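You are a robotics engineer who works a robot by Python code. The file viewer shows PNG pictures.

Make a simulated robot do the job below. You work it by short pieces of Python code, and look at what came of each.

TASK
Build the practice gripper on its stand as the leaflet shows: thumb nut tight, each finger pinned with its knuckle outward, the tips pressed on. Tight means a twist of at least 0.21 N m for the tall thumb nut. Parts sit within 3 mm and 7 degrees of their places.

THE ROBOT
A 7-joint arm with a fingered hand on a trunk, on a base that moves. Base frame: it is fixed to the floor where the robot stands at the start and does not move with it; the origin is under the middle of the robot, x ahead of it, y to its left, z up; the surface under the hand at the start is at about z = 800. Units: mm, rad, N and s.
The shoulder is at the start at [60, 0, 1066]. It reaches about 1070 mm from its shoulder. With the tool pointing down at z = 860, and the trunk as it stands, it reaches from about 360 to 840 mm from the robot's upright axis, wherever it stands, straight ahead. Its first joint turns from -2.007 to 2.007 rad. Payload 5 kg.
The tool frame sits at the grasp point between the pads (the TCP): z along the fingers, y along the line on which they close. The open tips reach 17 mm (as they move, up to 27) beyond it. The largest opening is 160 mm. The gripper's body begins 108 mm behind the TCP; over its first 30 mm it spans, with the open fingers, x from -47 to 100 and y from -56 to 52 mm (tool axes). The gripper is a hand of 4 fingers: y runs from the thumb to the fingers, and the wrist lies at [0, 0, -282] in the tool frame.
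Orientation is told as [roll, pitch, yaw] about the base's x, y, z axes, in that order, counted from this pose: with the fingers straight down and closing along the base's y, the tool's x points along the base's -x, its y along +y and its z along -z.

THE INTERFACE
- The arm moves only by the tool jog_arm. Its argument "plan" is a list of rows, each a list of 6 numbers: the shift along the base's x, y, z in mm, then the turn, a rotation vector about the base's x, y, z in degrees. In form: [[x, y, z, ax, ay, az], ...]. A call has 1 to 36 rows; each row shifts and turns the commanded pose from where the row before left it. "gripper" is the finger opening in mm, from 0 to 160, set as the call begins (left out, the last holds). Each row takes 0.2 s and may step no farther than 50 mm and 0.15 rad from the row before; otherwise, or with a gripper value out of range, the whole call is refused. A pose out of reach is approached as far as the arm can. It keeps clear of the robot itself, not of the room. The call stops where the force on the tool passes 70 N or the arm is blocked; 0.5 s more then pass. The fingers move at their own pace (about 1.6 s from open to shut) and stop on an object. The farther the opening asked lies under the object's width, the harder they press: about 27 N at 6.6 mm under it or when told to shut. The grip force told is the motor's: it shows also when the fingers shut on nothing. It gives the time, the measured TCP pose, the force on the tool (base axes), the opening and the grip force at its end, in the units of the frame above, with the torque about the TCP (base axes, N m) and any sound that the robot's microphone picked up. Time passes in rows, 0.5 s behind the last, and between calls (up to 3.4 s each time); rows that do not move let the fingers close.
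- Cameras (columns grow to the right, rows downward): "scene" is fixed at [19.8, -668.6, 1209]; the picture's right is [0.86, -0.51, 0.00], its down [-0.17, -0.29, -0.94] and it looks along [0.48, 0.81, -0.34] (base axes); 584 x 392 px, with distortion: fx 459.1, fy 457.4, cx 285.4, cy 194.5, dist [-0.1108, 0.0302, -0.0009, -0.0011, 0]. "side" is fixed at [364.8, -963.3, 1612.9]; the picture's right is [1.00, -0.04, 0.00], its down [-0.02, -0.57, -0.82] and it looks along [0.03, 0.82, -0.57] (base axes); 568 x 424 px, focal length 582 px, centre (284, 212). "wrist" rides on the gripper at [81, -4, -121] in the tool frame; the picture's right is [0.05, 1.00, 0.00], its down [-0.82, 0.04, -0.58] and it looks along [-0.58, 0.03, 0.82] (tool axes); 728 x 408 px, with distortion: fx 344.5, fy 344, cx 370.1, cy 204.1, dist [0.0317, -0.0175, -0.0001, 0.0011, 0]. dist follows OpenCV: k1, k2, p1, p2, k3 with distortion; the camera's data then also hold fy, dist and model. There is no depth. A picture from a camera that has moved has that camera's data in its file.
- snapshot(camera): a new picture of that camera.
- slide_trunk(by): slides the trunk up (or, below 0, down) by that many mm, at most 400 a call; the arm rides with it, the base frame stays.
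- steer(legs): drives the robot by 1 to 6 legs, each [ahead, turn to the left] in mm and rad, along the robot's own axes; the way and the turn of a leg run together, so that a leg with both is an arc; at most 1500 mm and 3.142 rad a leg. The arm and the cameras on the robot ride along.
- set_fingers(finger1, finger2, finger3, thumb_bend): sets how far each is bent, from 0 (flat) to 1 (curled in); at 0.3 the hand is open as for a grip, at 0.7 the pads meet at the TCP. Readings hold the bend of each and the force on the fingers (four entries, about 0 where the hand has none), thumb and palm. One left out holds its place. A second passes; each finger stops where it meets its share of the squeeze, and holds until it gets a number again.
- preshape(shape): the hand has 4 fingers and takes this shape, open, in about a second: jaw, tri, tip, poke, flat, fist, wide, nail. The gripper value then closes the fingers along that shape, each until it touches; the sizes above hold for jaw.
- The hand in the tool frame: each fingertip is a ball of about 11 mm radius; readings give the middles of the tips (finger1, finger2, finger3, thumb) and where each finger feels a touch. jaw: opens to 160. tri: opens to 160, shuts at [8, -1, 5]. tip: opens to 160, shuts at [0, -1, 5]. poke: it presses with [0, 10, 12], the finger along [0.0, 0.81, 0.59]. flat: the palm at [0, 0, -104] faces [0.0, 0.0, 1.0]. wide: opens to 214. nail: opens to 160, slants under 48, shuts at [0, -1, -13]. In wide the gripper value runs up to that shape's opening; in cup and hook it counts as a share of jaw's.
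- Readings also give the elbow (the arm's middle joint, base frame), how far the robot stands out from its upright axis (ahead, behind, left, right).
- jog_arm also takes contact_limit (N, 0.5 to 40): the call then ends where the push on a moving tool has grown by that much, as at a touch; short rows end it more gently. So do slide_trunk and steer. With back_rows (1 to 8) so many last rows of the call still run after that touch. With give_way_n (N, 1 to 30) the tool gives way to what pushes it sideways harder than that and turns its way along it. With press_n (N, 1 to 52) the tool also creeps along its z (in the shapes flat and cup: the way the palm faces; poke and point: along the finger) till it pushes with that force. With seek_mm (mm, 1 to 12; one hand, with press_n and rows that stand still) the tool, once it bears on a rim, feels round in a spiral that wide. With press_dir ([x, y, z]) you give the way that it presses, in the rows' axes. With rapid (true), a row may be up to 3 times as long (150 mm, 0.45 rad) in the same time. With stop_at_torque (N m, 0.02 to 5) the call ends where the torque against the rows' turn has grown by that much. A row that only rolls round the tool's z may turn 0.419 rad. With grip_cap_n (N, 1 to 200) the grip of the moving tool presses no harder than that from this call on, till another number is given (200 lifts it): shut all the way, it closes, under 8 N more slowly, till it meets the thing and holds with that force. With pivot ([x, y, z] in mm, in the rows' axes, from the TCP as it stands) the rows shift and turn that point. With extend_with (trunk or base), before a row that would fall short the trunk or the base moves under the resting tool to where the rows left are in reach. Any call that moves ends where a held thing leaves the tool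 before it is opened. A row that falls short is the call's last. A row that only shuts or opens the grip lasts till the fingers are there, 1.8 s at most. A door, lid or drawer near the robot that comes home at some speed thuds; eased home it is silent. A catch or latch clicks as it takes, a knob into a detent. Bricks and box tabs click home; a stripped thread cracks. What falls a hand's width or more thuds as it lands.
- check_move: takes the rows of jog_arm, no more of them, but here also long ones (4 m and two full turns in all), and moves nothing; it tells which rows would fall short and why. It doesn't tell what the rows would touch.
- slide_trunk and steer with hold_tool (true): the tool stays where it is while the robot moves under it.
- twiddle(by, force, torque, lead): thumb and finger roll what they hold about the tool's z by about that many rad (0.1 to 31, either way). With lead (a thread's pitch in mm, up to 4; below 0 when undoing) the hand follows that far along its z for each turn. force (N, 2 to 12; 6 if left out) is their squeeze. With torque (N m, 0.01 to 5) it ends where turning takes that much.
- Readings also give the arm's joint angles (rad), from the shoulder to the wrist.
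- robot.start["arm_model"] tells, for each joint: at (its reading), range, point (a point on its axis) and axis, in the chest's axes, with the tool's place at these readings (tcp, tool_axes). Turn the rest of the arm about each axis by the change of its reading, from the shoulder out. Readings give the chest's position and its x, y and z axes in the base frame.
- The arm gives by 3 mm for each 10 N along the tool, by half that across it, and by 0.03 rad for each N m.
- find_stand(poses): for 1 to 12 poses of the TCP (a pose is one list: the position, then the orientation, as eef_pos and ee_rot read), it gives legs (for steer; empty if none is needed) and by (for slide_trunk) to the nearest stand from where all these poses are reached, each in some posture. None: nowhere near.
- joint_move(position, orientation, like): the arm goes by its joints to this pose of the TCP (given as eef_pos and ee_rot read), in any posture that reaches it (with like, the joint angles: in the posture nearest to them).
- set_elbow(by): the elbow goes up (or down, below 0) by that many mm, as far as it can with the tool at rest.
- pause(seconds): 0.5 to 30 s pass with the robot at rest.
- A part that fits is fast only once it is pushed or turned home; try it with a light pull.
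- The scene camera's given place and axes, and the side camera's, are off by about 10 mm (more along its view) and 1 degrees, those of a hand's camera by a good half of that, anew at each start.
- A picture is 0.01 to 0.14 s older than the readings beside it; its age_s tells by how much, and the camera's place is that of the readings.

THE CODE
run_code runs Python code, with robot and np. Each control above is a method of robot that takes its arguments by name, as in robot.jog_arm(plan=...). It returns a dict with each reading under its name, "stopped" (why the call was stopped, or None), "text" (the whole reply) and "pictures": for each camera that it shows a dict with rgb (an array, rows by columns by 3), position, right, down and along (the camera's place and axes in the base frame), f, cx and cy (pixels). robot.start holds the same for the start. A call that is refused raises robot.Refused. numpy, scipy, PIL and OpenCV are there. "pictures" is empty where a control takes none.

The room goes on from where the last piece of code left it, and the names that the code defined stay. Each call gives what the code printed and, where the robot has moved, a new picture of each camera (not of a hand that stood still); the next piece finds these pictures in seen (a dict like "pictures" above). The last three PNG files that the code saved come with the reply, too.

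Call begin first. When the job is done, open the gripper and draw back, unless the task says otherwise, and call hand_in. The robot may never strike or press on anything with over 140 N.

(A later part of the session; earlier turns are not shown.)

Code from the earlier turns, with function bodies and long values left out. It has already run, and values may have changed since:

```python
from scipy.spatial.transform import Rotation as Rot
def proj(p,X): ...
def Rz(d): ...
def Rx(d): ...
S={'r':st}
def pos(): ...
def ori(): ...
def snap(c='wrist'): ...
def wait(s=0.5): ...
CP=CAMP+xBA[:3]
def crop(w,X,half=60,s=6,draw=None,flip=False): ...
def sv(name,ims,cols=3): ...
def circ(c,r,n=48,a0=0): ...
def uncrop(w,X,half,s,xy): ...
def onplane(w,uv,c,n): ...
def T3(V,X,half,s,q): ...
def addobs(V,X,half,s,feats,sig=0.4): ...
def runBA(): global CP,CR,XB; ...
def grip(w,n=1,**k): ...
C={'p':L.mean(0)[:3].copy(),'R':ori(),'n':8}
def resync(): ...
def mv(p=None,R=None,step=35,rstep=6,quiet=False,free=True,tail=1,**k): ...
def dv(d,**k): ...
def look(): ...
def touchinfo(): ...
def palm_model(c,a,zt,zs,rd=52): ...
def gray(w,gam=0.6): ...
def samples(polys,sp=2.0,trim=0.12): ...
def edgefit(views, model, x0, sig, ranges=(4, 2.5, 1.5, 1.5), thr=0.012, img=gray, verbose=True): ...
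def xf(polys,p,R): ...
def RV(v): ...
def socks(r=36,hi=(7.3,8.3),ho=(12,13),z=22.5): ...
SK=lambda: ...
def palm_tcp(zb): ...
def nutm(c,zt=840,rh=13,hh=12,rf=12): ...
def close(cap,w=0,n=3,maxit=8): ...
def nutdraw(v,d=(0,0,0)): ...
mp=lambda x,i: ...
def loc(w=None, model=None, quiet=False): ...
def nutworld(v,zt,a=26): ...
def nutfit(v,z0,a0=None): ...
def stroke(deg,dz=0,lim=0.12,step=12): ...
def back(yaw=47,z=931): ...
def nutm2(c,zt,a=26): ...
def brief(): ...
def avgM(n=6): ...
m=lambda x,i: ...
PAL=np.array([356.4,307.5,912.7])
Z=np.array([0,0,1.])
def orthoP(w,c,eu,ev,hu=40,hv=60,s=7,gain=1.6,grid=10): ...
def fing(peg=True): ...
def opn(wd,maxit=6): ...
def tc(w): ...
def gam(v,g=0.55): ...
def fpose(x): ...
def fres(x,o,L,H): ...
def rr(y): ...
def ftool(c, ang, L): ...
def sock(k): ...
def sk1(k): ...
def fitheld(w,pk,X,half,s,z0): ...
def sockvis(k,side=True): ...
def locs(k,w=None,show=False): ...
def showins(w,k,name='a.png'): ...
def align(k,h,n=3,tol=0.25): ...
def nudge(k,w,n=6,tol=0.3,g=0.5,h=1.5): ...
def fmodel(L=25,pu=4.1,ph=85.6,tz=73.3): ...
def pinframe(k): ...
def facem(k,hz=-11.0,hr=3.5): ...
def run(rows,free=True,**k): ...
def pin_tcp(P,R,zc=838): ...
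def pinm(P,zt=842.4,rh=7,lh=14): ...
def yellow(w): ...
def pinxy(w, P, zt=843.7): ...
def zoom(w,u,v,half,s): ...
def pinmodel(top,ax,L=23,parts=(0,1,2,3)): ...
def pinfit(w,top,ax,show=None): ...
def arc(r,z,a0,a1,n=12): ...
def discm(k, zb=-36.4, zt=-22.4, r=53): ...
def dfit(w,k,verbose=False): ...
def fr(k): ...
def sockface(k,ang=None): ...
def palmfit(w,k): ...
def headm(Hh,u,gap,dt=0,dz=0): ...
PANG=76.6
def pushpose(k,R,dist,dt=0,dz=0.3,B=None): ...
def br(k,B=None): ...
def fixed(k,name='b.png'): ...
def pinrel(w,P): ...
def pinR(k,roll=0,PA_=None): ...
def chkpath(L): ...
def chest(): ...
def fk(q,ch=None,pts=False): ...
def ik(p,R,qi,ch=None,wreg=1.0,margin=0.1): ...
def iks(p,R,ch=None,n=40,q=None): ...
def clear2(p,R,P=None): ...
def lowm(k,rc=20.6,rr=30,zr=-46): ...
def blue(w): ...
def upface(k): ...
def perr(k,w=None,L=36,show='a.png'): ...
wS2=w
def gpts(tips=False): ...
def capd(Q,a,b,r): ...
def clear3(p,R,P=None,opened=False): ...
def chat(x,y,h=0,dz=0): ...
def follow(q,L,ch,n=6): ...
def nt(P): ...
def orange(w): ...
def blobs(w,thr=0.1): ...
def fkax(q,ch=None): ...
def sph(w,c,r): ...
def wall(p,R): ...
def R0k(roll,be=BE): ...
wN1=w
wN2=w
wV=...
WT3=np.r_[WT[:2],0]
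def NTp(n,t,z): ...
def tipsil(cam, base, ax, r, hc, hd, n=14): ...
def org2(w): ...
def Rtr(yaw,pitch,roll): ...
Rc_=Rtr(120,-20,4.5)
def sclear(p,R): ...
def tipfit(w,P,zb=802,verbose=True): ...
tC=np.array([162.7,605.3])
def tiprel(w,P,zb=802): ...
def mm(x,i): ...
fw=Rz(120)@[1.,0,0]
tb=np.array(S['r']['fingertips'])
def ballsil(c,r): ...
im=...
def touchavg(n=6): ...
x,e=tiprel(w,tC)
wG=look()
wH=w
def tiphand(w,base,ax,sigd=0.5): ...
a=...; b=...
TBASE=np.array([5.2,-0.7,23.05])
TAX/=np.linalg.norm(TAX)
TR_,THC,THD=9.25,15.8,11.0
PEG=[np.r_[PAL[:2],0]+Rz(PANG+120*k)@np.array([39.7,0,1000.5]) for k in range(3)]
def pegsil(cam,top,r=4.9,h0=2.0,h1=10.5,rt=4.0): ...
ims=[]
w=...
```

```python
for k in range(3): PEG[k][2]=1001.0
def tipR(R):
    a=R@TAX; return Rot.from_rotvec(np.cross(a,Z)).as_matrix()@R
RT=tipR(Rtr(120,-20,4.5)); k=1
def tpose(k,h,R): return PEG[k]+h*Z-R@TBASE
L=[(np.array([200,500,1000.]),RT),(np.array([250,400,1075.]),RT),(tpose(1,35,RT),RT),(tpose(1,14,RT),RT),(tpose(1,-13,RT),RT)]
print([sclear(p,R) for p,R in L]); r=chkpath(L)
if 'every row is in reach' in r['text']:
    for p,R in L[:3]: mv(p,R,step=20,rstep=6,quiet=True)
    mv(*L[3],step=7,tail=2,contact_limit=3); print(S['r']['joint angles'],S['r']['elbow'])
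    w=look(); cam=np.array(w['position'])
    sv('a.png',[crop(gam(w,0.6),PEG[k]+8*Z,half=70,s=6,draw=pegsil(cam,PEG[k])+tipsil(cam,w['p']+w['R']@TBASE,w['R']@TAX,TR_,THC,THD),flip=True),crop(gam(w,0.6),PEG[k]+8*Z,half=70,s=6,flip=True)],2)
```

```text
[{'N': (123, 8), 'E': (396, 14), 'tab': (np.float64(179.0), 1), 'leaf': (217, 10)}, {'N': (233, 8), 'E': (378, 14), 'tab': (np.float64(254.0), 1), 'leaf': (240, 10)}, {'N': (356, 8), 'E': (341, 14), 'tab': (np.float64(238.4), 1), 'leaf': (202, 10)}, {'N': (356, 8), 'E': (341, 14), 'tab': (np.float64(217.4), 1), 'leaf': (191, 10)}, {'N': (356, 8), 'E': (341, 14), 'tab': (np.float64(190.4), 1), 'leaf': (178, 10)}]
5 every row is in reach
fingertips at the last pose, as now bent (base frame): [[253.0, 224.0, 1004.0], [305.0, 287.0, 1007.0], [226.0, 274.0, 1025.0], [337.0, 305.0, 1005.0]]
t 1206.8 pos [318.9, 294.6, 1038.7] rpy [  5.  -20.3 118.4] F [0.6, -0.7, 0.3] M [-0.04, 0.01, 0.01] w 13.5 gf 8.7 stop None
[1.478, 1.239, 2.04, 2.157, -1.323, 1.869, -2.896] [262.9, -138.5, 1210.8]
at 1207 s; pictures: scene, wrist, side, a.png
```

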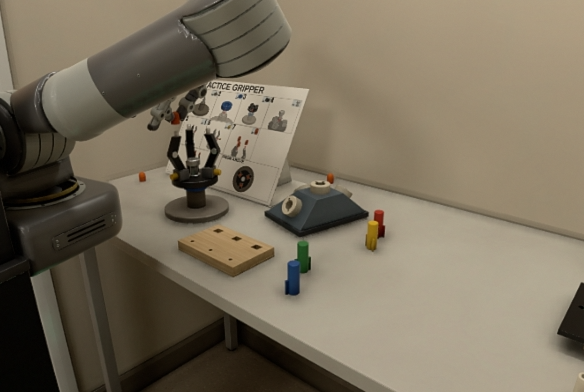

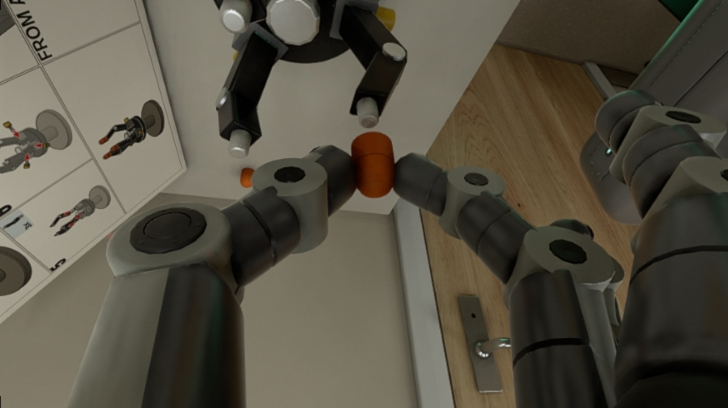

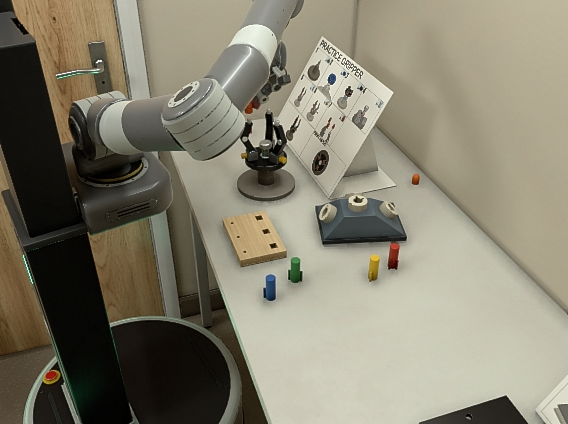

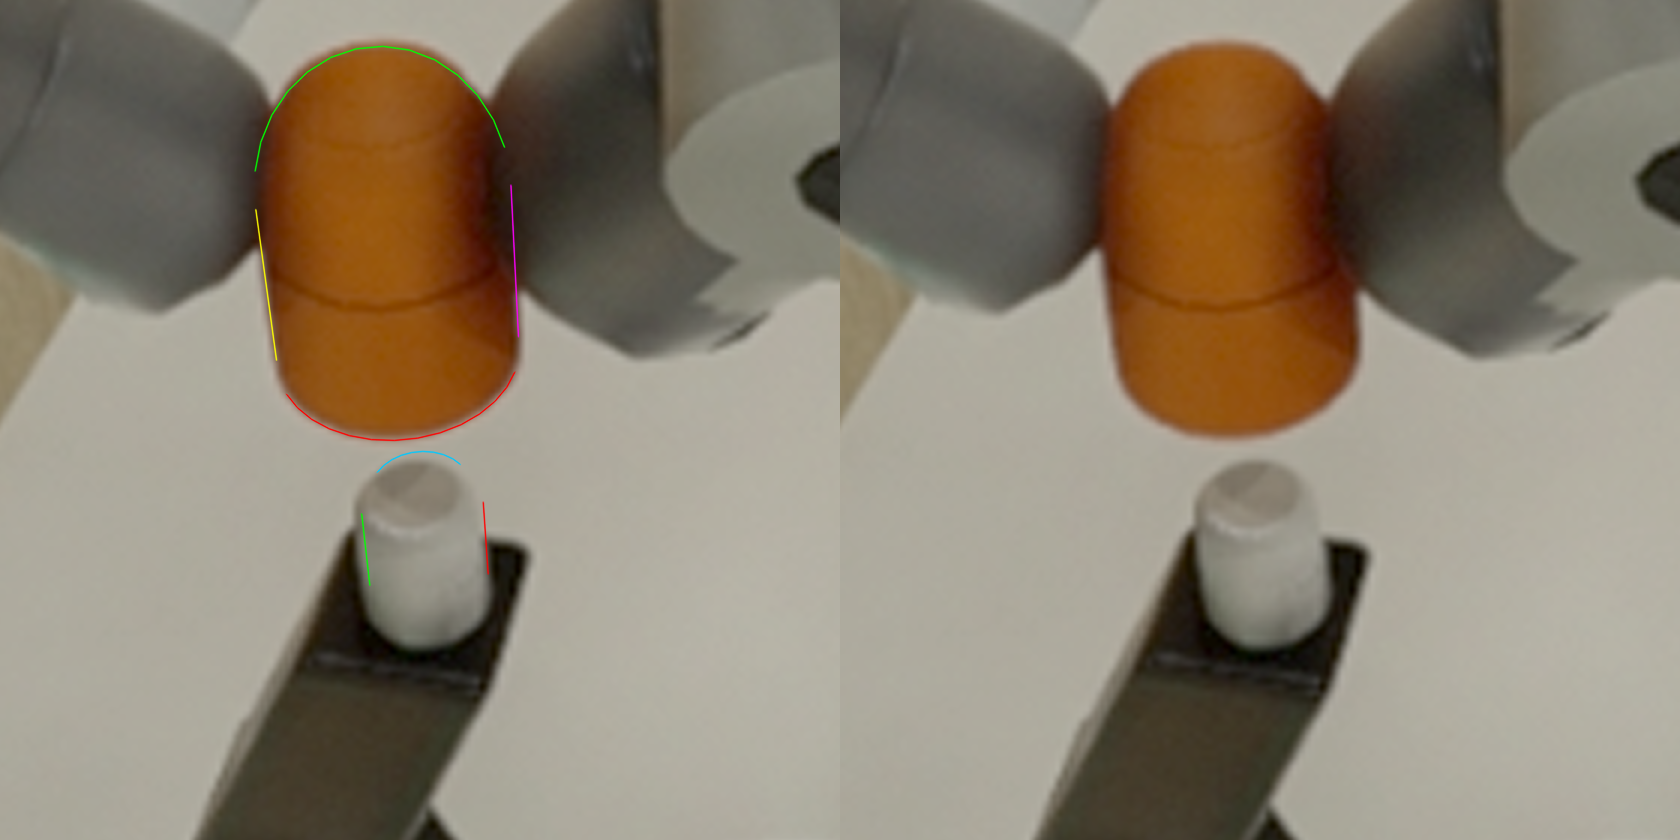

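```python
def pegerr(k,w=None,show='a.png'):
    w=w or look(); cam=np.array(w['position']); f=(PEG[k]-cam)*[1,1,0]; f/=np.linalg.norm(f); s=np.cross(Z,f)
    def mm(x,i):
        top=PEG[k]+x[0]*f+x[1]*s; m=pegsil(cam,top,r=5.0,h0=2,h1=11,rt=4.2); a=np.linspace(-1.1,1.1,12)
        return m+[top-12.6*Z+4.8*(-np.outer(np.cos(a),f)+np.outer(np.sin(a),s))]
    x=edgefit([w],mm,np.zeros(2),[2,2],thr=0.01,ranges=(3,2,1.5))
    b=w['p']+w['R']@TBASE; e=PEG[k]+x[0]*f+x[1]*s-b; w['e']=e
    print('peg-tip (depth,left,z)',np.round([e@f,e@s,e[2]],2),'by reading',np.round([(PEG[k]-b)@f,(PEG[k]-b)@s],2),'by cmd',np.round([(PEG[k]-C['p']-C['R']@TBASE)@f,(PEG[k]-C['p']-C['R']@TBASE)@s],2))
    if show: sv(show,[crop(gam(w,0.6),PEG[k]+4*Z,half=55,s=7,draw=mm(x,0)+tipsil(cam,b,w['R']@TAX,TR_,THC,THD),flip=True),crop(gam(w,0.6),PEG[k]+4*Z,half=55,s=7,flip=True)],2)
    return w
w=pegerr(1,w)
def fixedT(k,name='b.png',half=24,s=15):
    sd=snap('side');sc=snap('scene'); X=PEG[k]+5*Z
    sv(name,[zoom(gam(sc,0.7),*np.round(proj(sc,X)[0]),half,s),zoom(gam(sd,0.7),*np.round(proj(sd,X)[0]),half,s)],2); return sc,sd
fixedT(1);
```

```text
fit [-0.8  0.4] n 30 med px 0.39041237989906097 sd [0.1  0.07]
peg-tip (depth,left,z) [ -1.77  -0.39 -13.96] by reading [-0.97 -0.78] by cmd [-0.28 -0.23]
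at 1207 s; pictures: a.png, b.png
```

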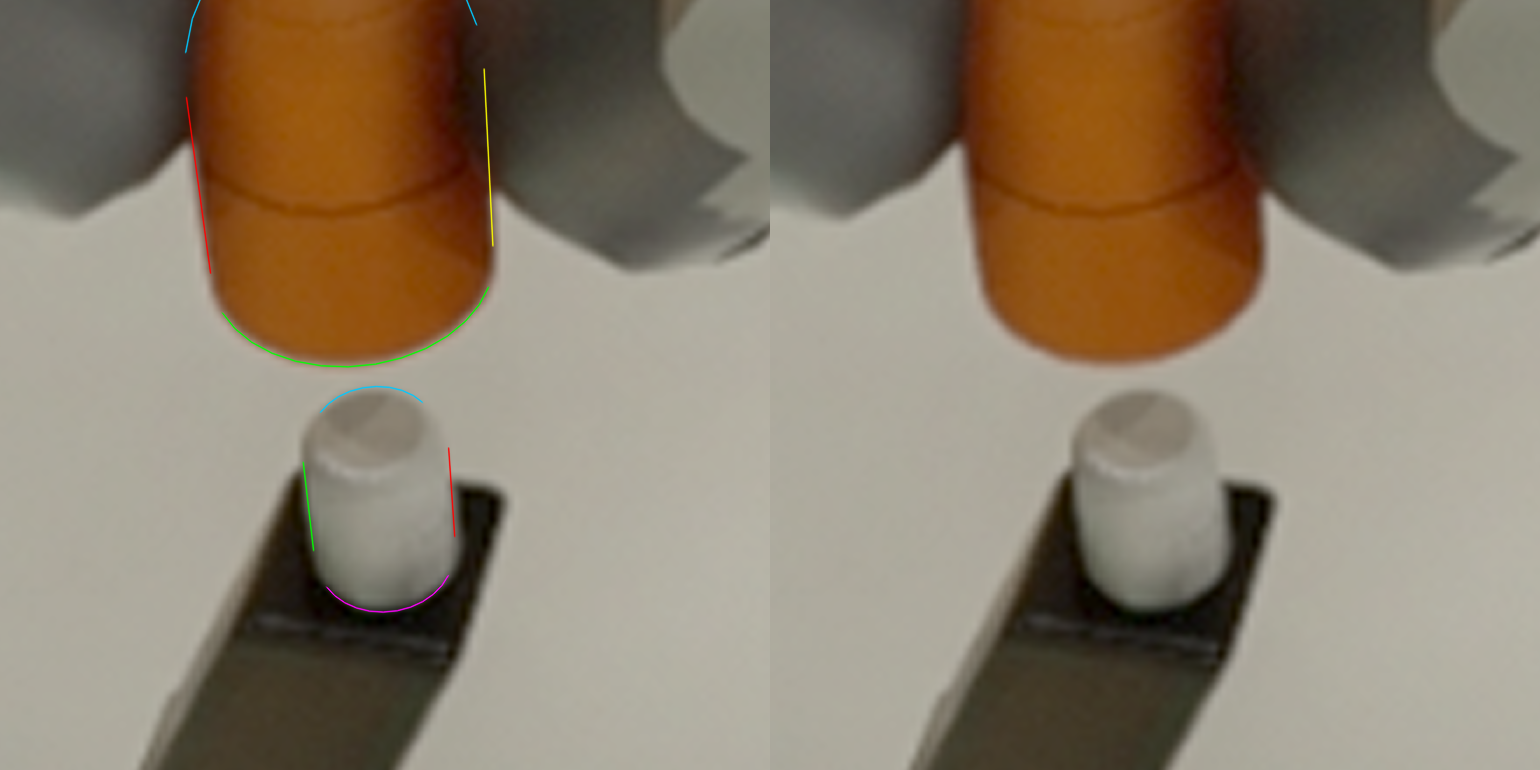

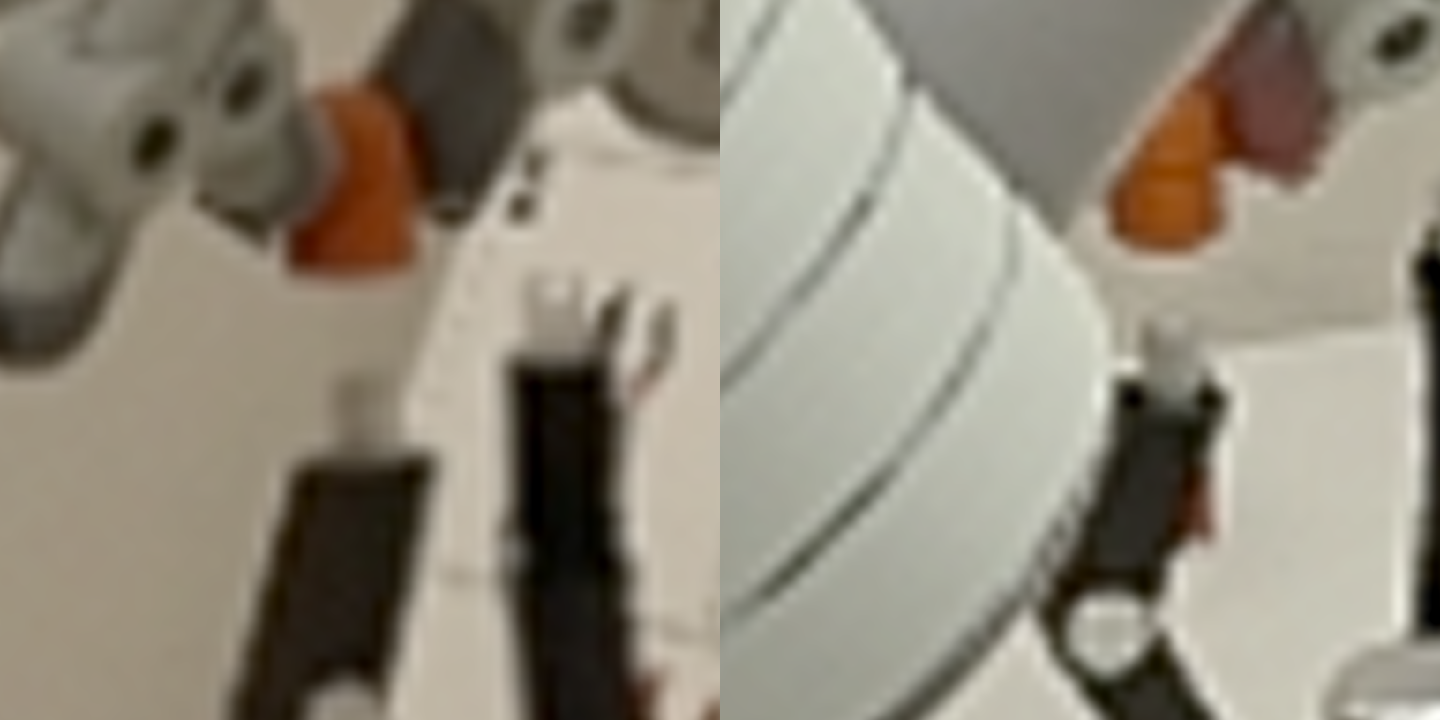

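```python
fw=Rz(120)@[1.,0,0]; lf=np.cross(Z,fw)
def tr(k):
    r=S['r']; b=pos()+ori()@TBASE-PEG[k]; F=np.array(r['force']); print('base-peg (f,l,z)',np.round([b@fw,b@lf,b[2]],1),'F',np.round([F@fw,F@lf,F[2]],1),(r['stopped'] or '')[:20],r['finger forces'][1],r['finger forces'][4],r['width'])
dv(0.3*fw-0.3*lf-9*Z,step=3,tail=2,quiet=True); tr(1)
w=pegerr(1,show='c.png')
for i in range(4):
    r=run([[0,0,-1,0,0,0]]*4,contact_limit=2.5,free=False); tr(1)
    if r['stopped']: break
w=pegerr(1); fixedT(1);
```

```text
base-peg (f,l,z) [ 1.2 -1.5  5.3] F [-0.5  0.3 -0.6]  8.1 8.0 13.5
fit [ 0.24 -0.35] n 23 med px 0.28059418505149597 sd [0.07 0.06]
peg-tip (depth,left,z) [-1.2   1.04 -5.45] by reading [-1.44  1.39] by cmd [-0.61  0.37]
base-peg (f,l,z) [ 1.3 -1.1  0.4] F [ 1.   1.3 -0.1]  8.1 8.1 13.5
base-peg (f,l,z) [-0.6 -2.3 -2.2] F [ 0.6 -0.4 -0.2]  7.9 7.9 13.2
base-peg (f,l,z) [-0.3 -1.5 -5.7] F [0.3 0.1 0.6] stopped in row 4: th 8.0 7.9 13.4
fit [ 0.53 -0.15] n 7 med px 0.6359948377270878 sd [0.18 0.18]
peg-tip (depth,left,z) [0.42 1.71 5.97] by reading [-0.11  1.87] by cmd [0.48 1.46]
at 1213 s; pictures: scene, wrist, side, c.png, a.png, b.png
```

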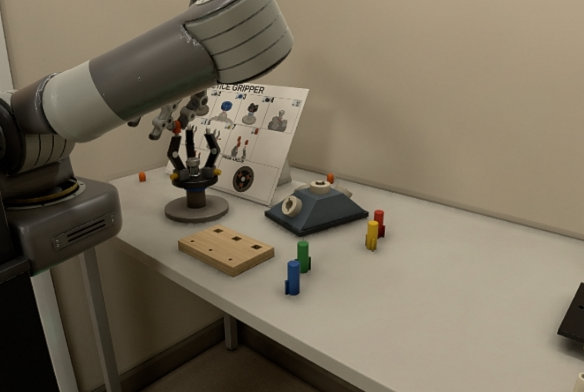

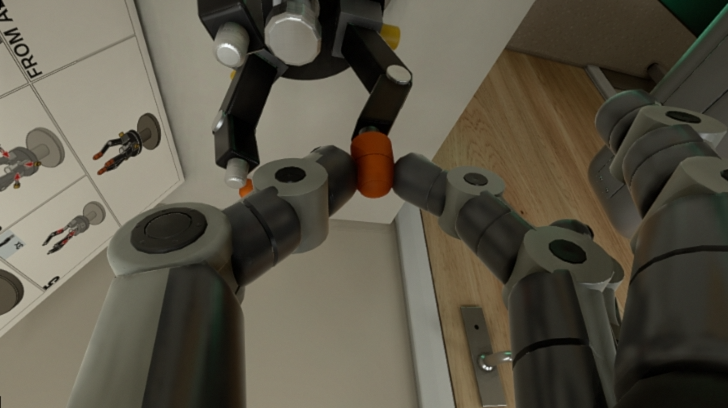

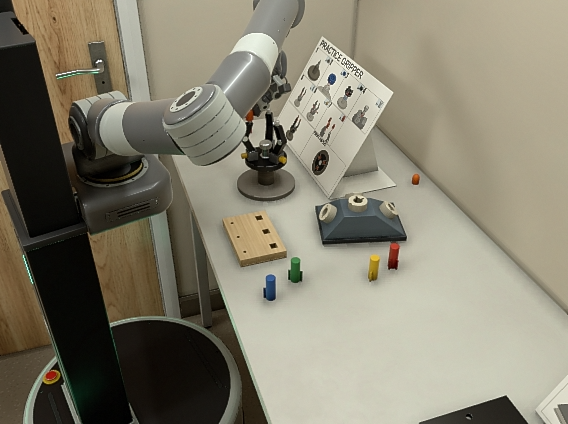

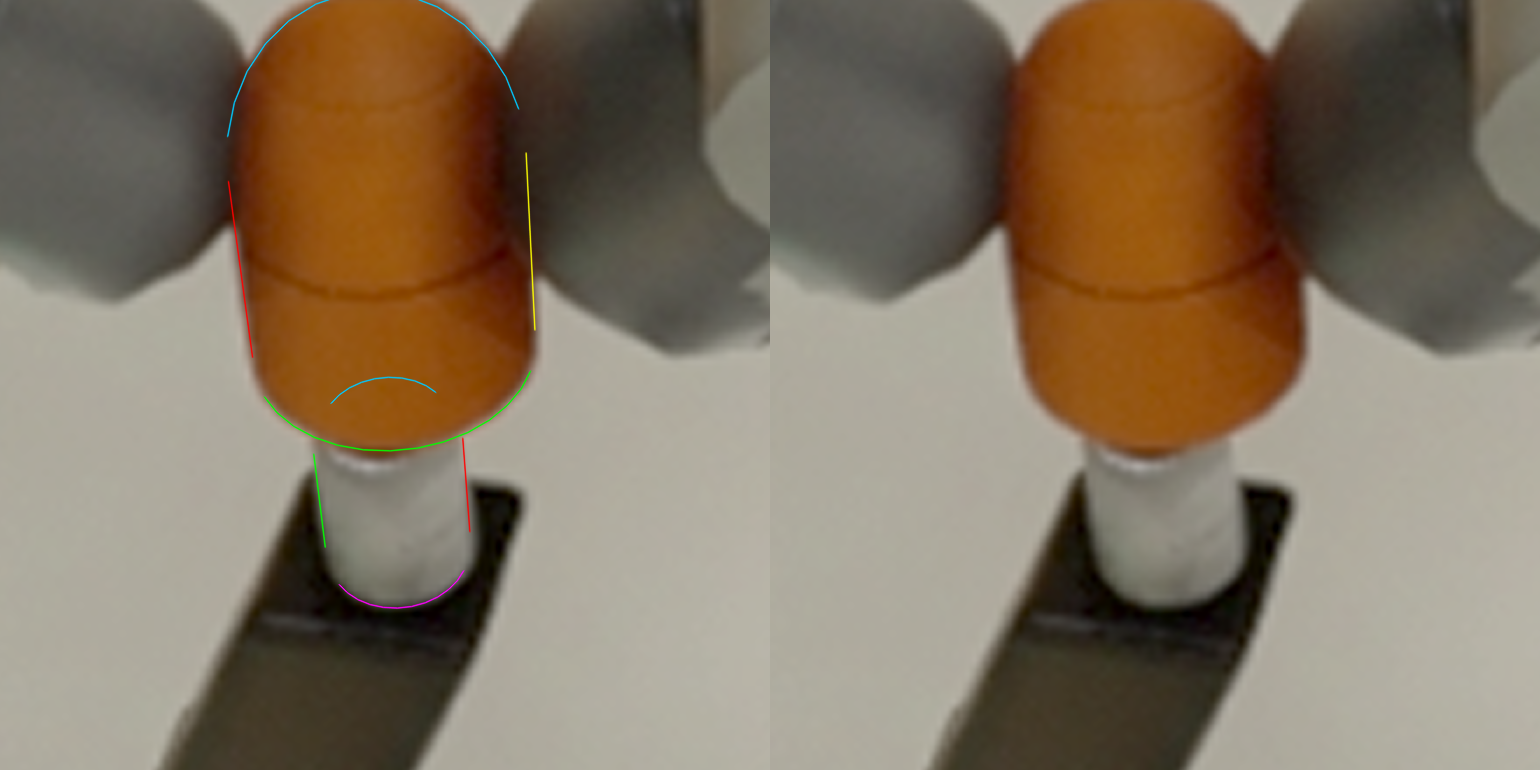

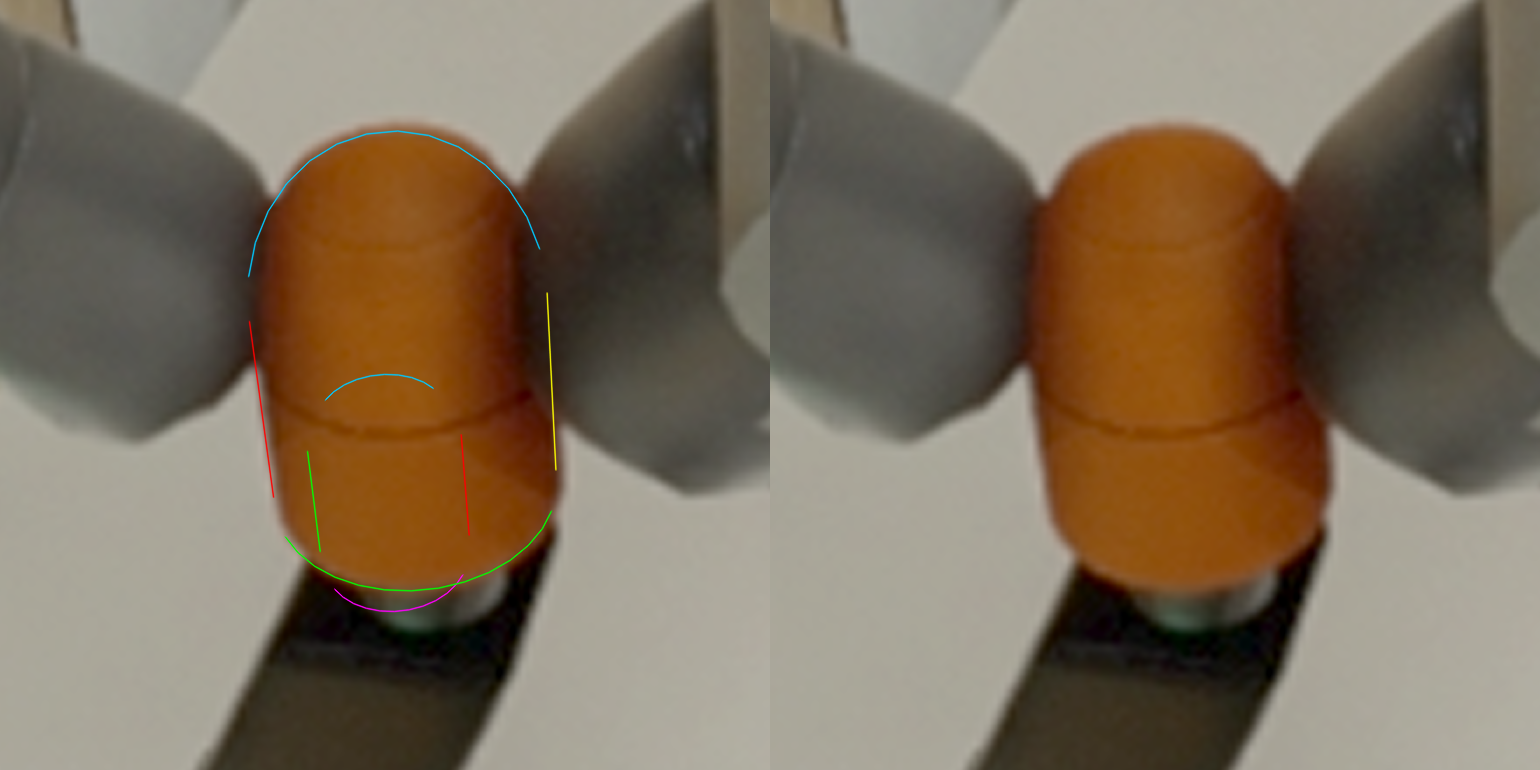

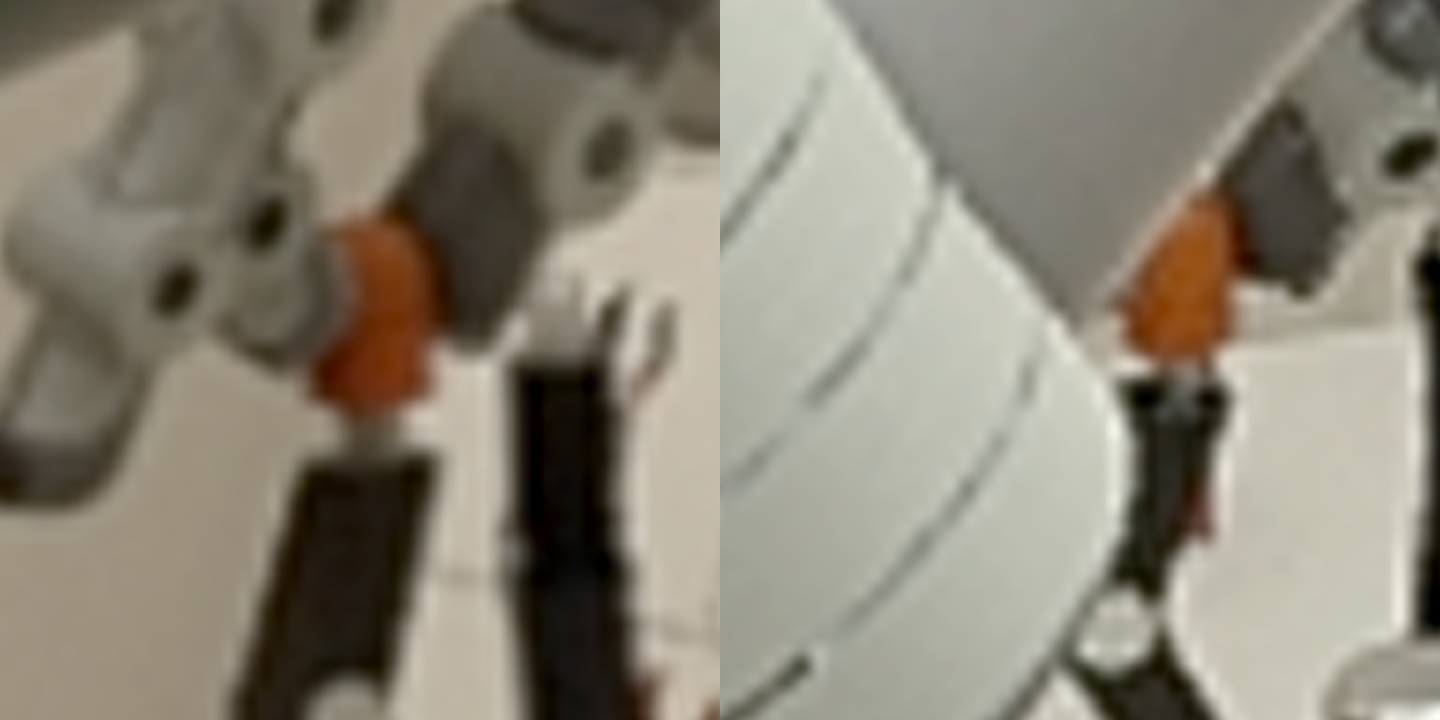

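```python
for i in range(5):
    r=run([[0,0,-0.7,0,0,0]]*2,contact_limit=8,free=False); tr(1)
    if r['stopped'] or r['force'][2]>9: break
touchinfo()
w=pegerr(1); fixedT(1);
```

```text
base-peg (f,l,z) [ 1.5 -1.  -6.4] F [-0.1  0.3  1.3]  8.1 8.0 13.3
base-peg (f,l,z) [ 0.1 -2.2 -8.2] F [-0.1  0.   2.2]  8.3 8.3 13.3
base-peg (f,l,z) [ 0.9 -0.5 -7.6] F [-0.9 -0.2  4.7]  8.5 8.6 13.3
base-peg (f,l,z) [-0.3 -1.8 -9.3] F [-0.3 -0.1  5.5]  8.8 9.1 13.4
base-peg (f,l,z) [-0.8 -1.9 -9.1] F [-0.7 -0.6  6.4]  9.2 9.6 13.7
['width: 13.7', 'finger_force: 9.0', 'finger forces: [0.0, 9.2, 0.1, 0.0, 9.6, 0.1]', 'fingertips: [[29.9, 94.6, 3.9], [0.4, 16.1, 5.1], [-30.5, 93.3, 4.6], [0.3, -17.9, 3.4]]', 'touch: [-, [-0.4, 10.1, 5.6], -, [0.8, -8.6, 6.2]]']
fit [-0.89  0.34] n 12 med px 0.27397684820407175 sd [0.12 0.1 ]
peg-tip (depth,left,z) [-0.67  1.65  9.41] by reading [0.23 1.31] by cmd [0.47 1.46]
at 1217 s; pictures: scene, wrist, side, a.png, b.png
```

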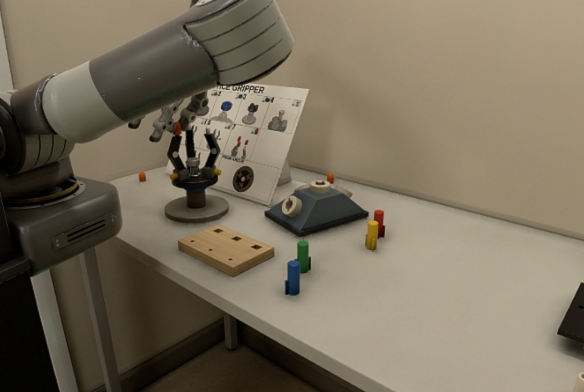

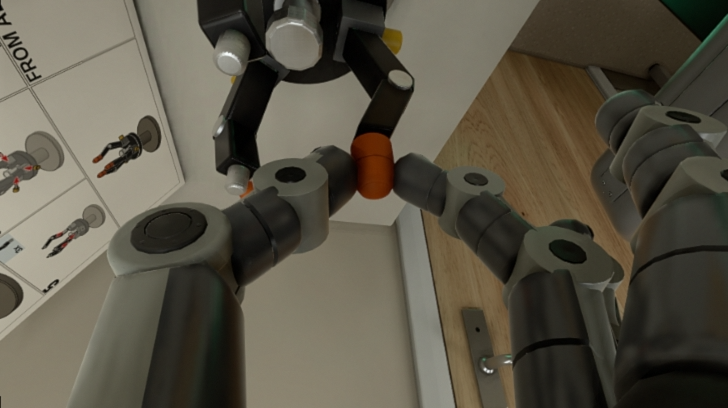

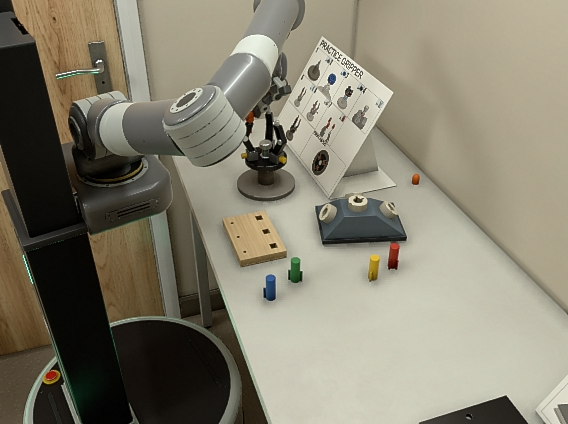

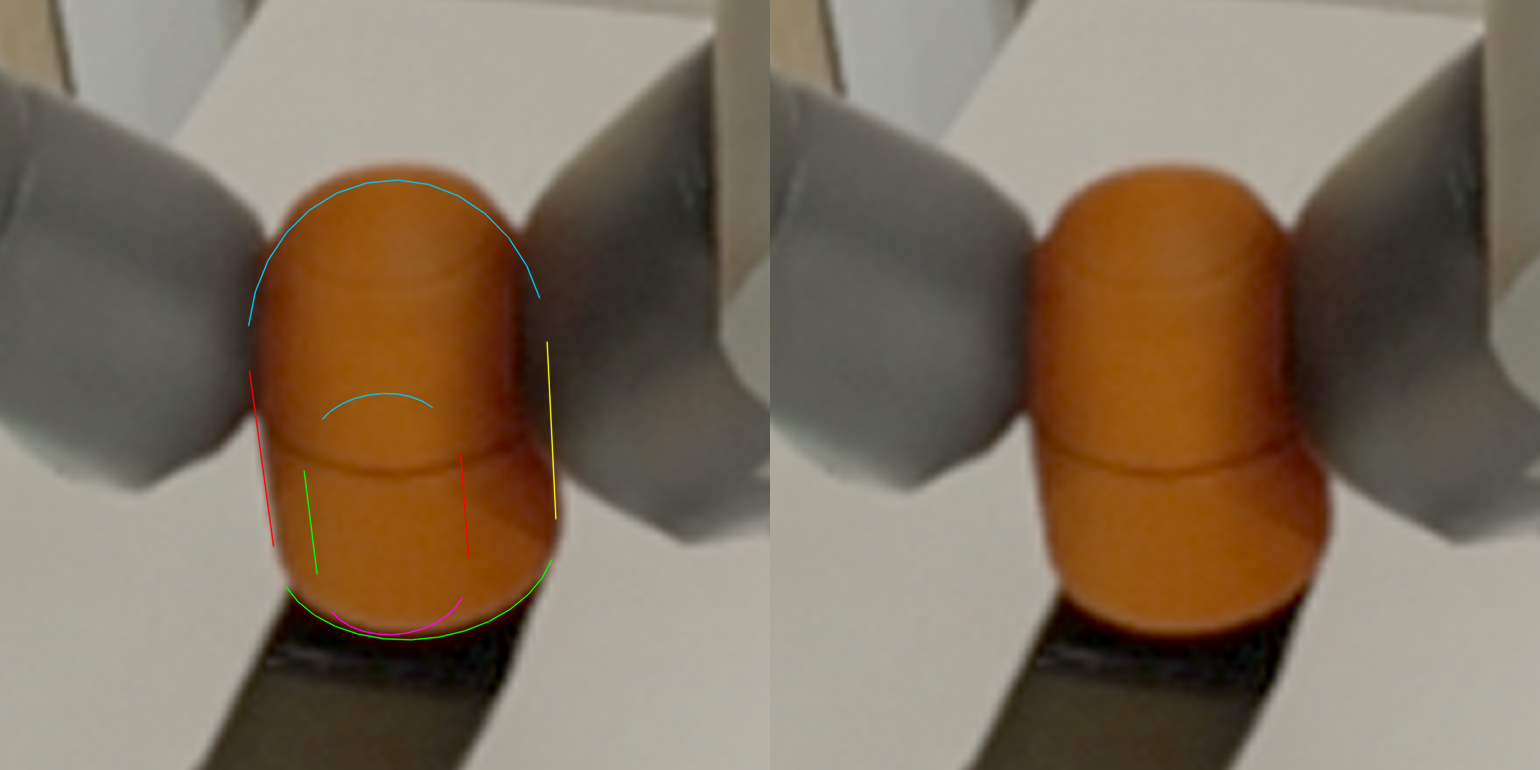

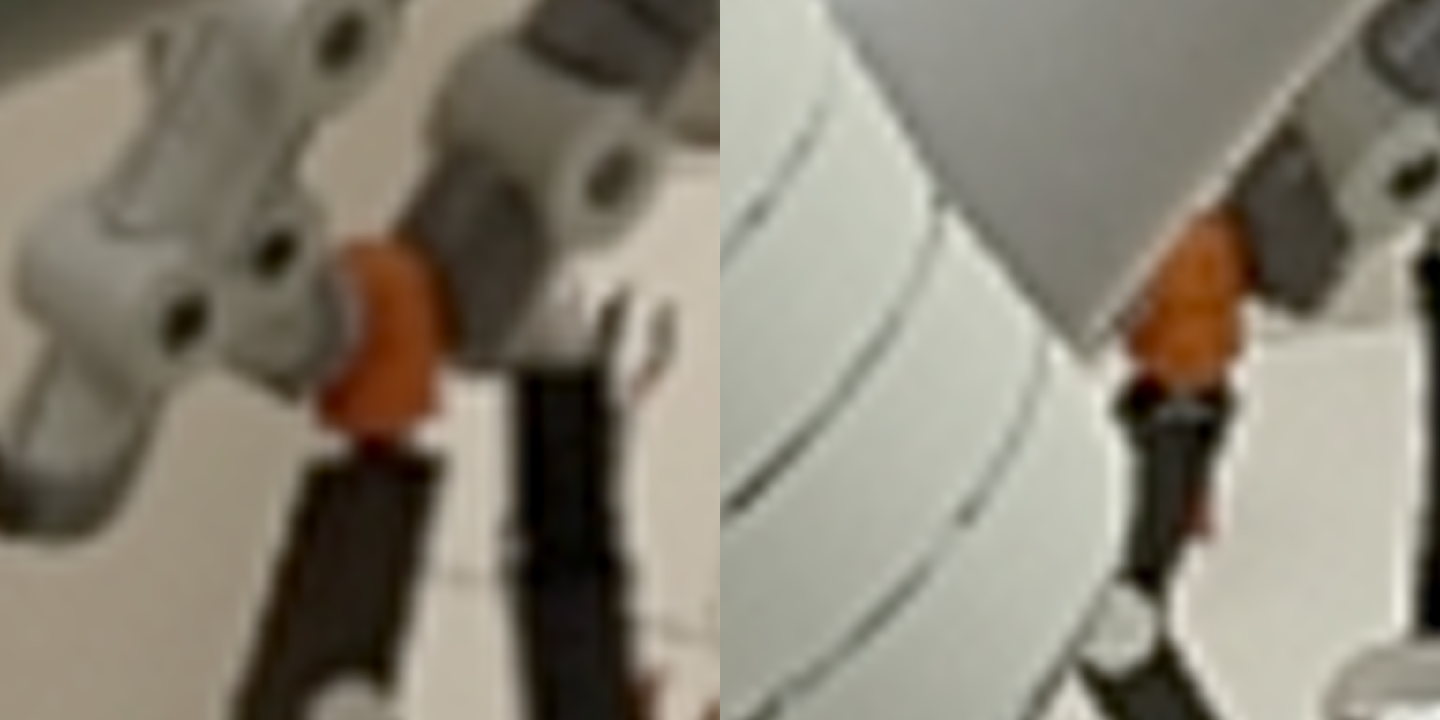

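```python
close(14)
for i in range(8):
    r=run([[0,0,-0.75,0,0,0]]*2,contact_limit=8,free=False); tr(1)
    if r['stopped'] or r['force'][2]>16: break
touchinfo()
w=pegerr(1); fixedT(1);
```

```text
t 1217.8 pos [323.1, 294.3, 1015.1] rpy [  4.9 -20.2 118.3] F [0.7, 0.0, 6.5] M [0.03, 0.0, -0.03] w 13.9 gf 14.0 stop None
['mean force: [0.45, 0.33, 6.67]', 'width: 13.9', 'finger_force: 14.0', 'finger forces: [0.0, 13.6, 0.0, 0.0, 13.9, 0.0]', 'fingertips: [[30.7, 94.7, 4.4], [0.4, 16.1, 5.1], [-30.5, 93.3, 4.6], [0.3, -17.9, 3.4]]', 'touch: [-, [-0.6, 9.8, 5.8], -, [0.5, -8.9, 5.5]]']
base-peg (f,l,z) [ 0.2 -0.7 -9.9] F [-0.3 -0.7  7.4]  14.1 14.8 14.0
base-peg (f,l,z) [  0.4  -0.4 -12.4] F [-0.1 -0.8  6.1]  14.1 14.5 14.1
NOTE ['heard: snap']
base-peg (f,l,z) [  1.3  -1.6 -14.2] F [-0.  -0.2  8.1]  14.3 14.7 14.1
base-peg (f,l,z) [  1.   -1.  -14.6] F [ 0.4 -1.6 10.4]  14.5 15.9 14.3
base-peg (f,l,z) [ -0.7  -0.9 -15. ] F [ 0.1 -1.6 13.2]  15.0 17.1 14.4
base-peg (f,l,z) [ -0.1  -1.5 -15.1] F [-0.3 -1.  17.6]  15.9 17.8 14.9
['width: 14.9', 'finger_force: 13.5', 'finger forces: [0.0, 15.9, 0.0, 0.0, 17.8, 0.0]', 'fingertips: [[30.7, 94.7, 4.4], [-0.5, 18.8, 5.9], [-30.5, 93.3, 4.6], [0.2, -17.3, 2.9]]', 'touch: [-, [0.4, 9.7, 5.5], -, [0.7, -8.5, 4.9]]']
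fit [-0.98 -0.52] n 6 med px 0.3170348963381928 sd [1.48 0.08]
peg-tip (depth,left,z) [-1.39  1.07 15.56] by reading [-0.41  1.59] by cmd [0.47 1.46]
at 1223 s; pictures: scene, wrist, side, a.png, b.png
```

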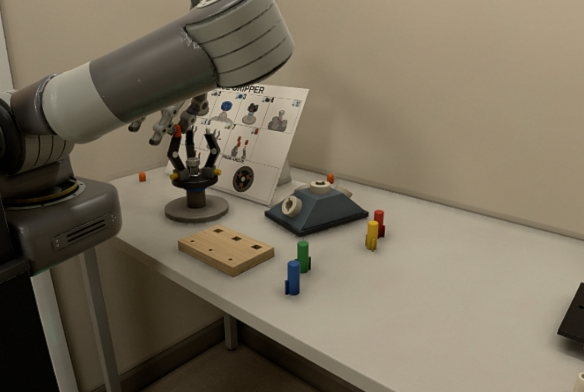

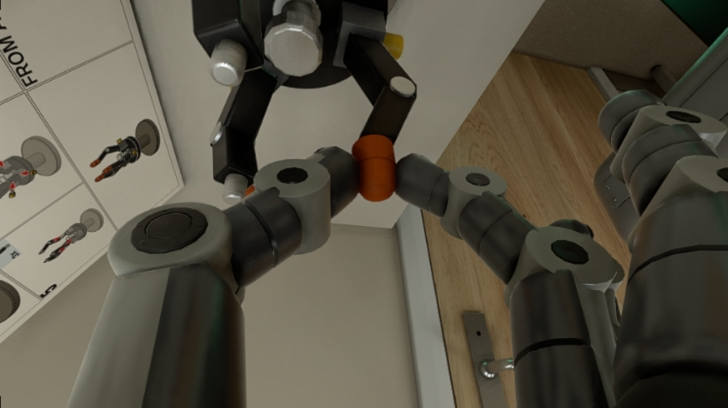

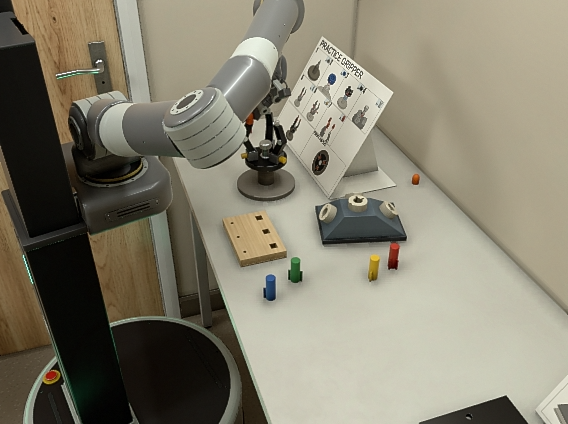

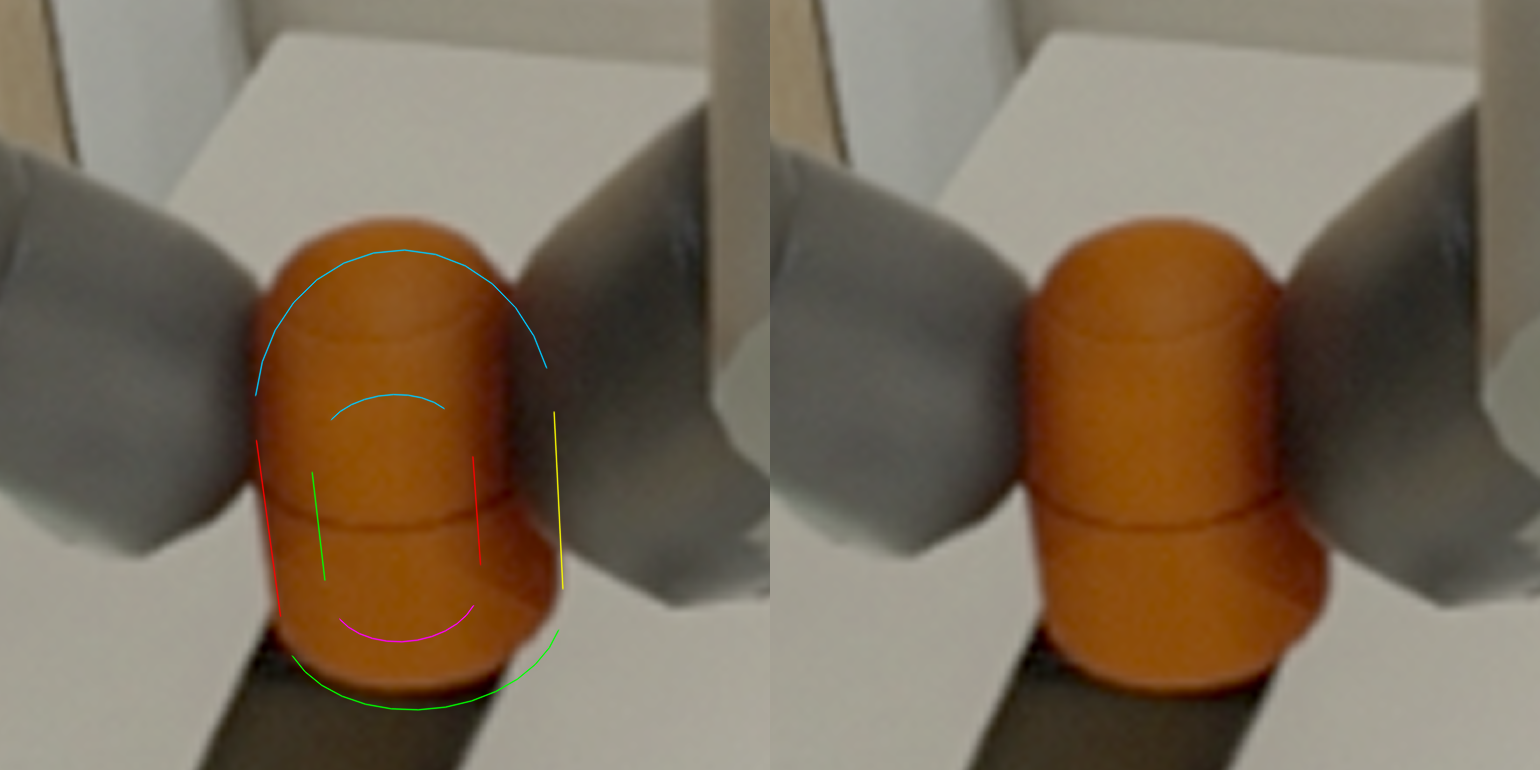

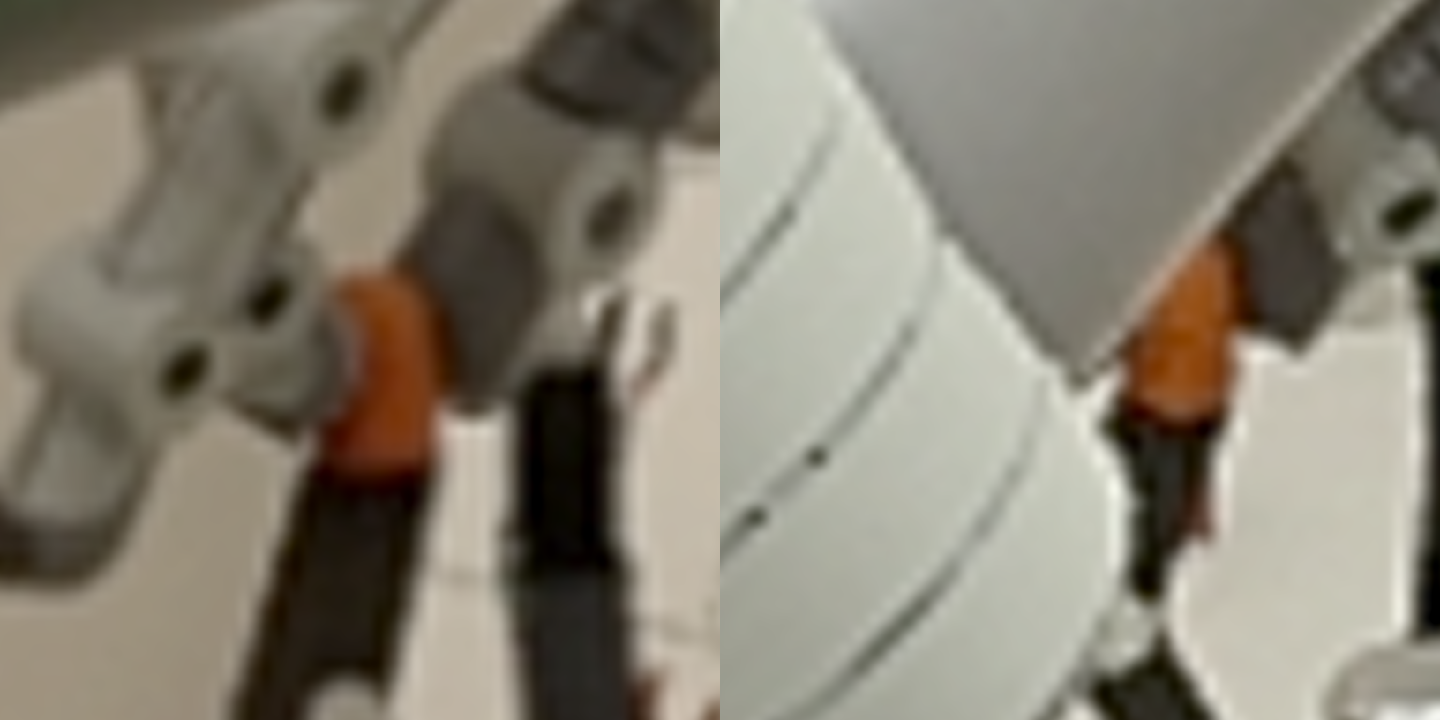

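```python
for i in range(12):
    r=run([[0,0,0.6,0,0,0]]*2,free=False); tr(1)
    if r['force'][2]<-1.8: break
wait(0.5); print(S['r']['mean force']); fixedT(1,'c.png')
for i in range(4):
    r=run([[0,0,-0.5,0,0,0]]*2,free=False); tr(1)
    if r['force'][2]>-0.6: break
opn(36); resync()
dv([0,0,35],step=7)
w=look(); wP1=w; cam=np.array(w['position'])
sv('a.png',[crop(gam(w,0.6),PEG[1],half=60,s=7,draw=tipsil(cam,PEG[1]-12.7*Z,Z,TR_,THC,THD),flip=True)],1); fixedT(1);
```

```text
base-peg (f,l,z) [ -0.1  -1.5 -14.9] F [-0.4 -1.6 14.2]  15.6 17.2 15.0
base-peg (f,l,z) [ -0.3  -1.6 -14.7] F [ 1.5 -0.8 11.2]  15.2 16.5 14.9
base-peg (f,l,z) [ -0.4  -1.3 -15. ] F [ 0.3 -1.   9.5]  14.7 15.9 14.9
base-peg (f,l,z) [ -0.   -1.4 -14.8] F [ 0.3 -0.7  6.2]  14.3 15.1 14.8
base-peg (f,l,z) [ -0.4  -1.2 -13.9] F [-0.6 -0.4  3.3]  13.2 14.2 14.6
base-peg (f,l,z) [ -0.6  -1.6 -13.7] F [-0.3 -0.5  0.8]  12.7 13.0 14.3
base-peg (f,l,z) [  0.4  -2.  -12.7] F [-0.6  0.1 -0.1]  12.4 12.6 14.2
base-peg (f,l,z) [  1.7  -0.7 -11.9] F [-0.5 -0.9 -1.6]  11.9 12.3 14.1
base-peg (f,l,z) [  0.5  -1.  -12.1] F [-0.2 -1.2 -4.4]  11.0 11.5 14.2
[1.15, 0.52, -4.98]
base-peg (f,l,z) [  0.3  -0.5 -12.2] F [-0.2  0.  -4. ]  11.1 11.8 14.1
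base-peg (f,l,z) [  1.2  -1.2 -11.8] F [ 0.7 -0.3 -0.4]  12.0 12.4 14.1
t 1231.3 pos [321.2, 295.6, 1012.7] rpy [  5.  -20.2 118.4] F [-1.2, 0.3, 0.0] M [0.01, 0.01, -0.03] w 35.7 gf 0.0 stop None
['mean force: [0.13, -0.06, -0.08]', 'width: 35.7', 'finger_force: 0.0', 'finger forces: [0.0, 0.0, 0.0, 0.1, 0.1, 0.0]', 'fingertips: [[30.5, 124.7, -15.2], [-0.5, 28.0, 5.7], [-30.1, 124.7, -14.9], [0.0, -31.0, 3.8]]']
t 1232.7 pos [321.3, 294.8, 1047.5] rpy [  5.  -20.2 118.3] F [0.7, 0.6, 0.2] M [0.02, -0.01, -0.01] w 35.7 gf 0.1 stop None
at 1233 s; pictures: scene, wrist, side, c.png, a.png, b.png
```

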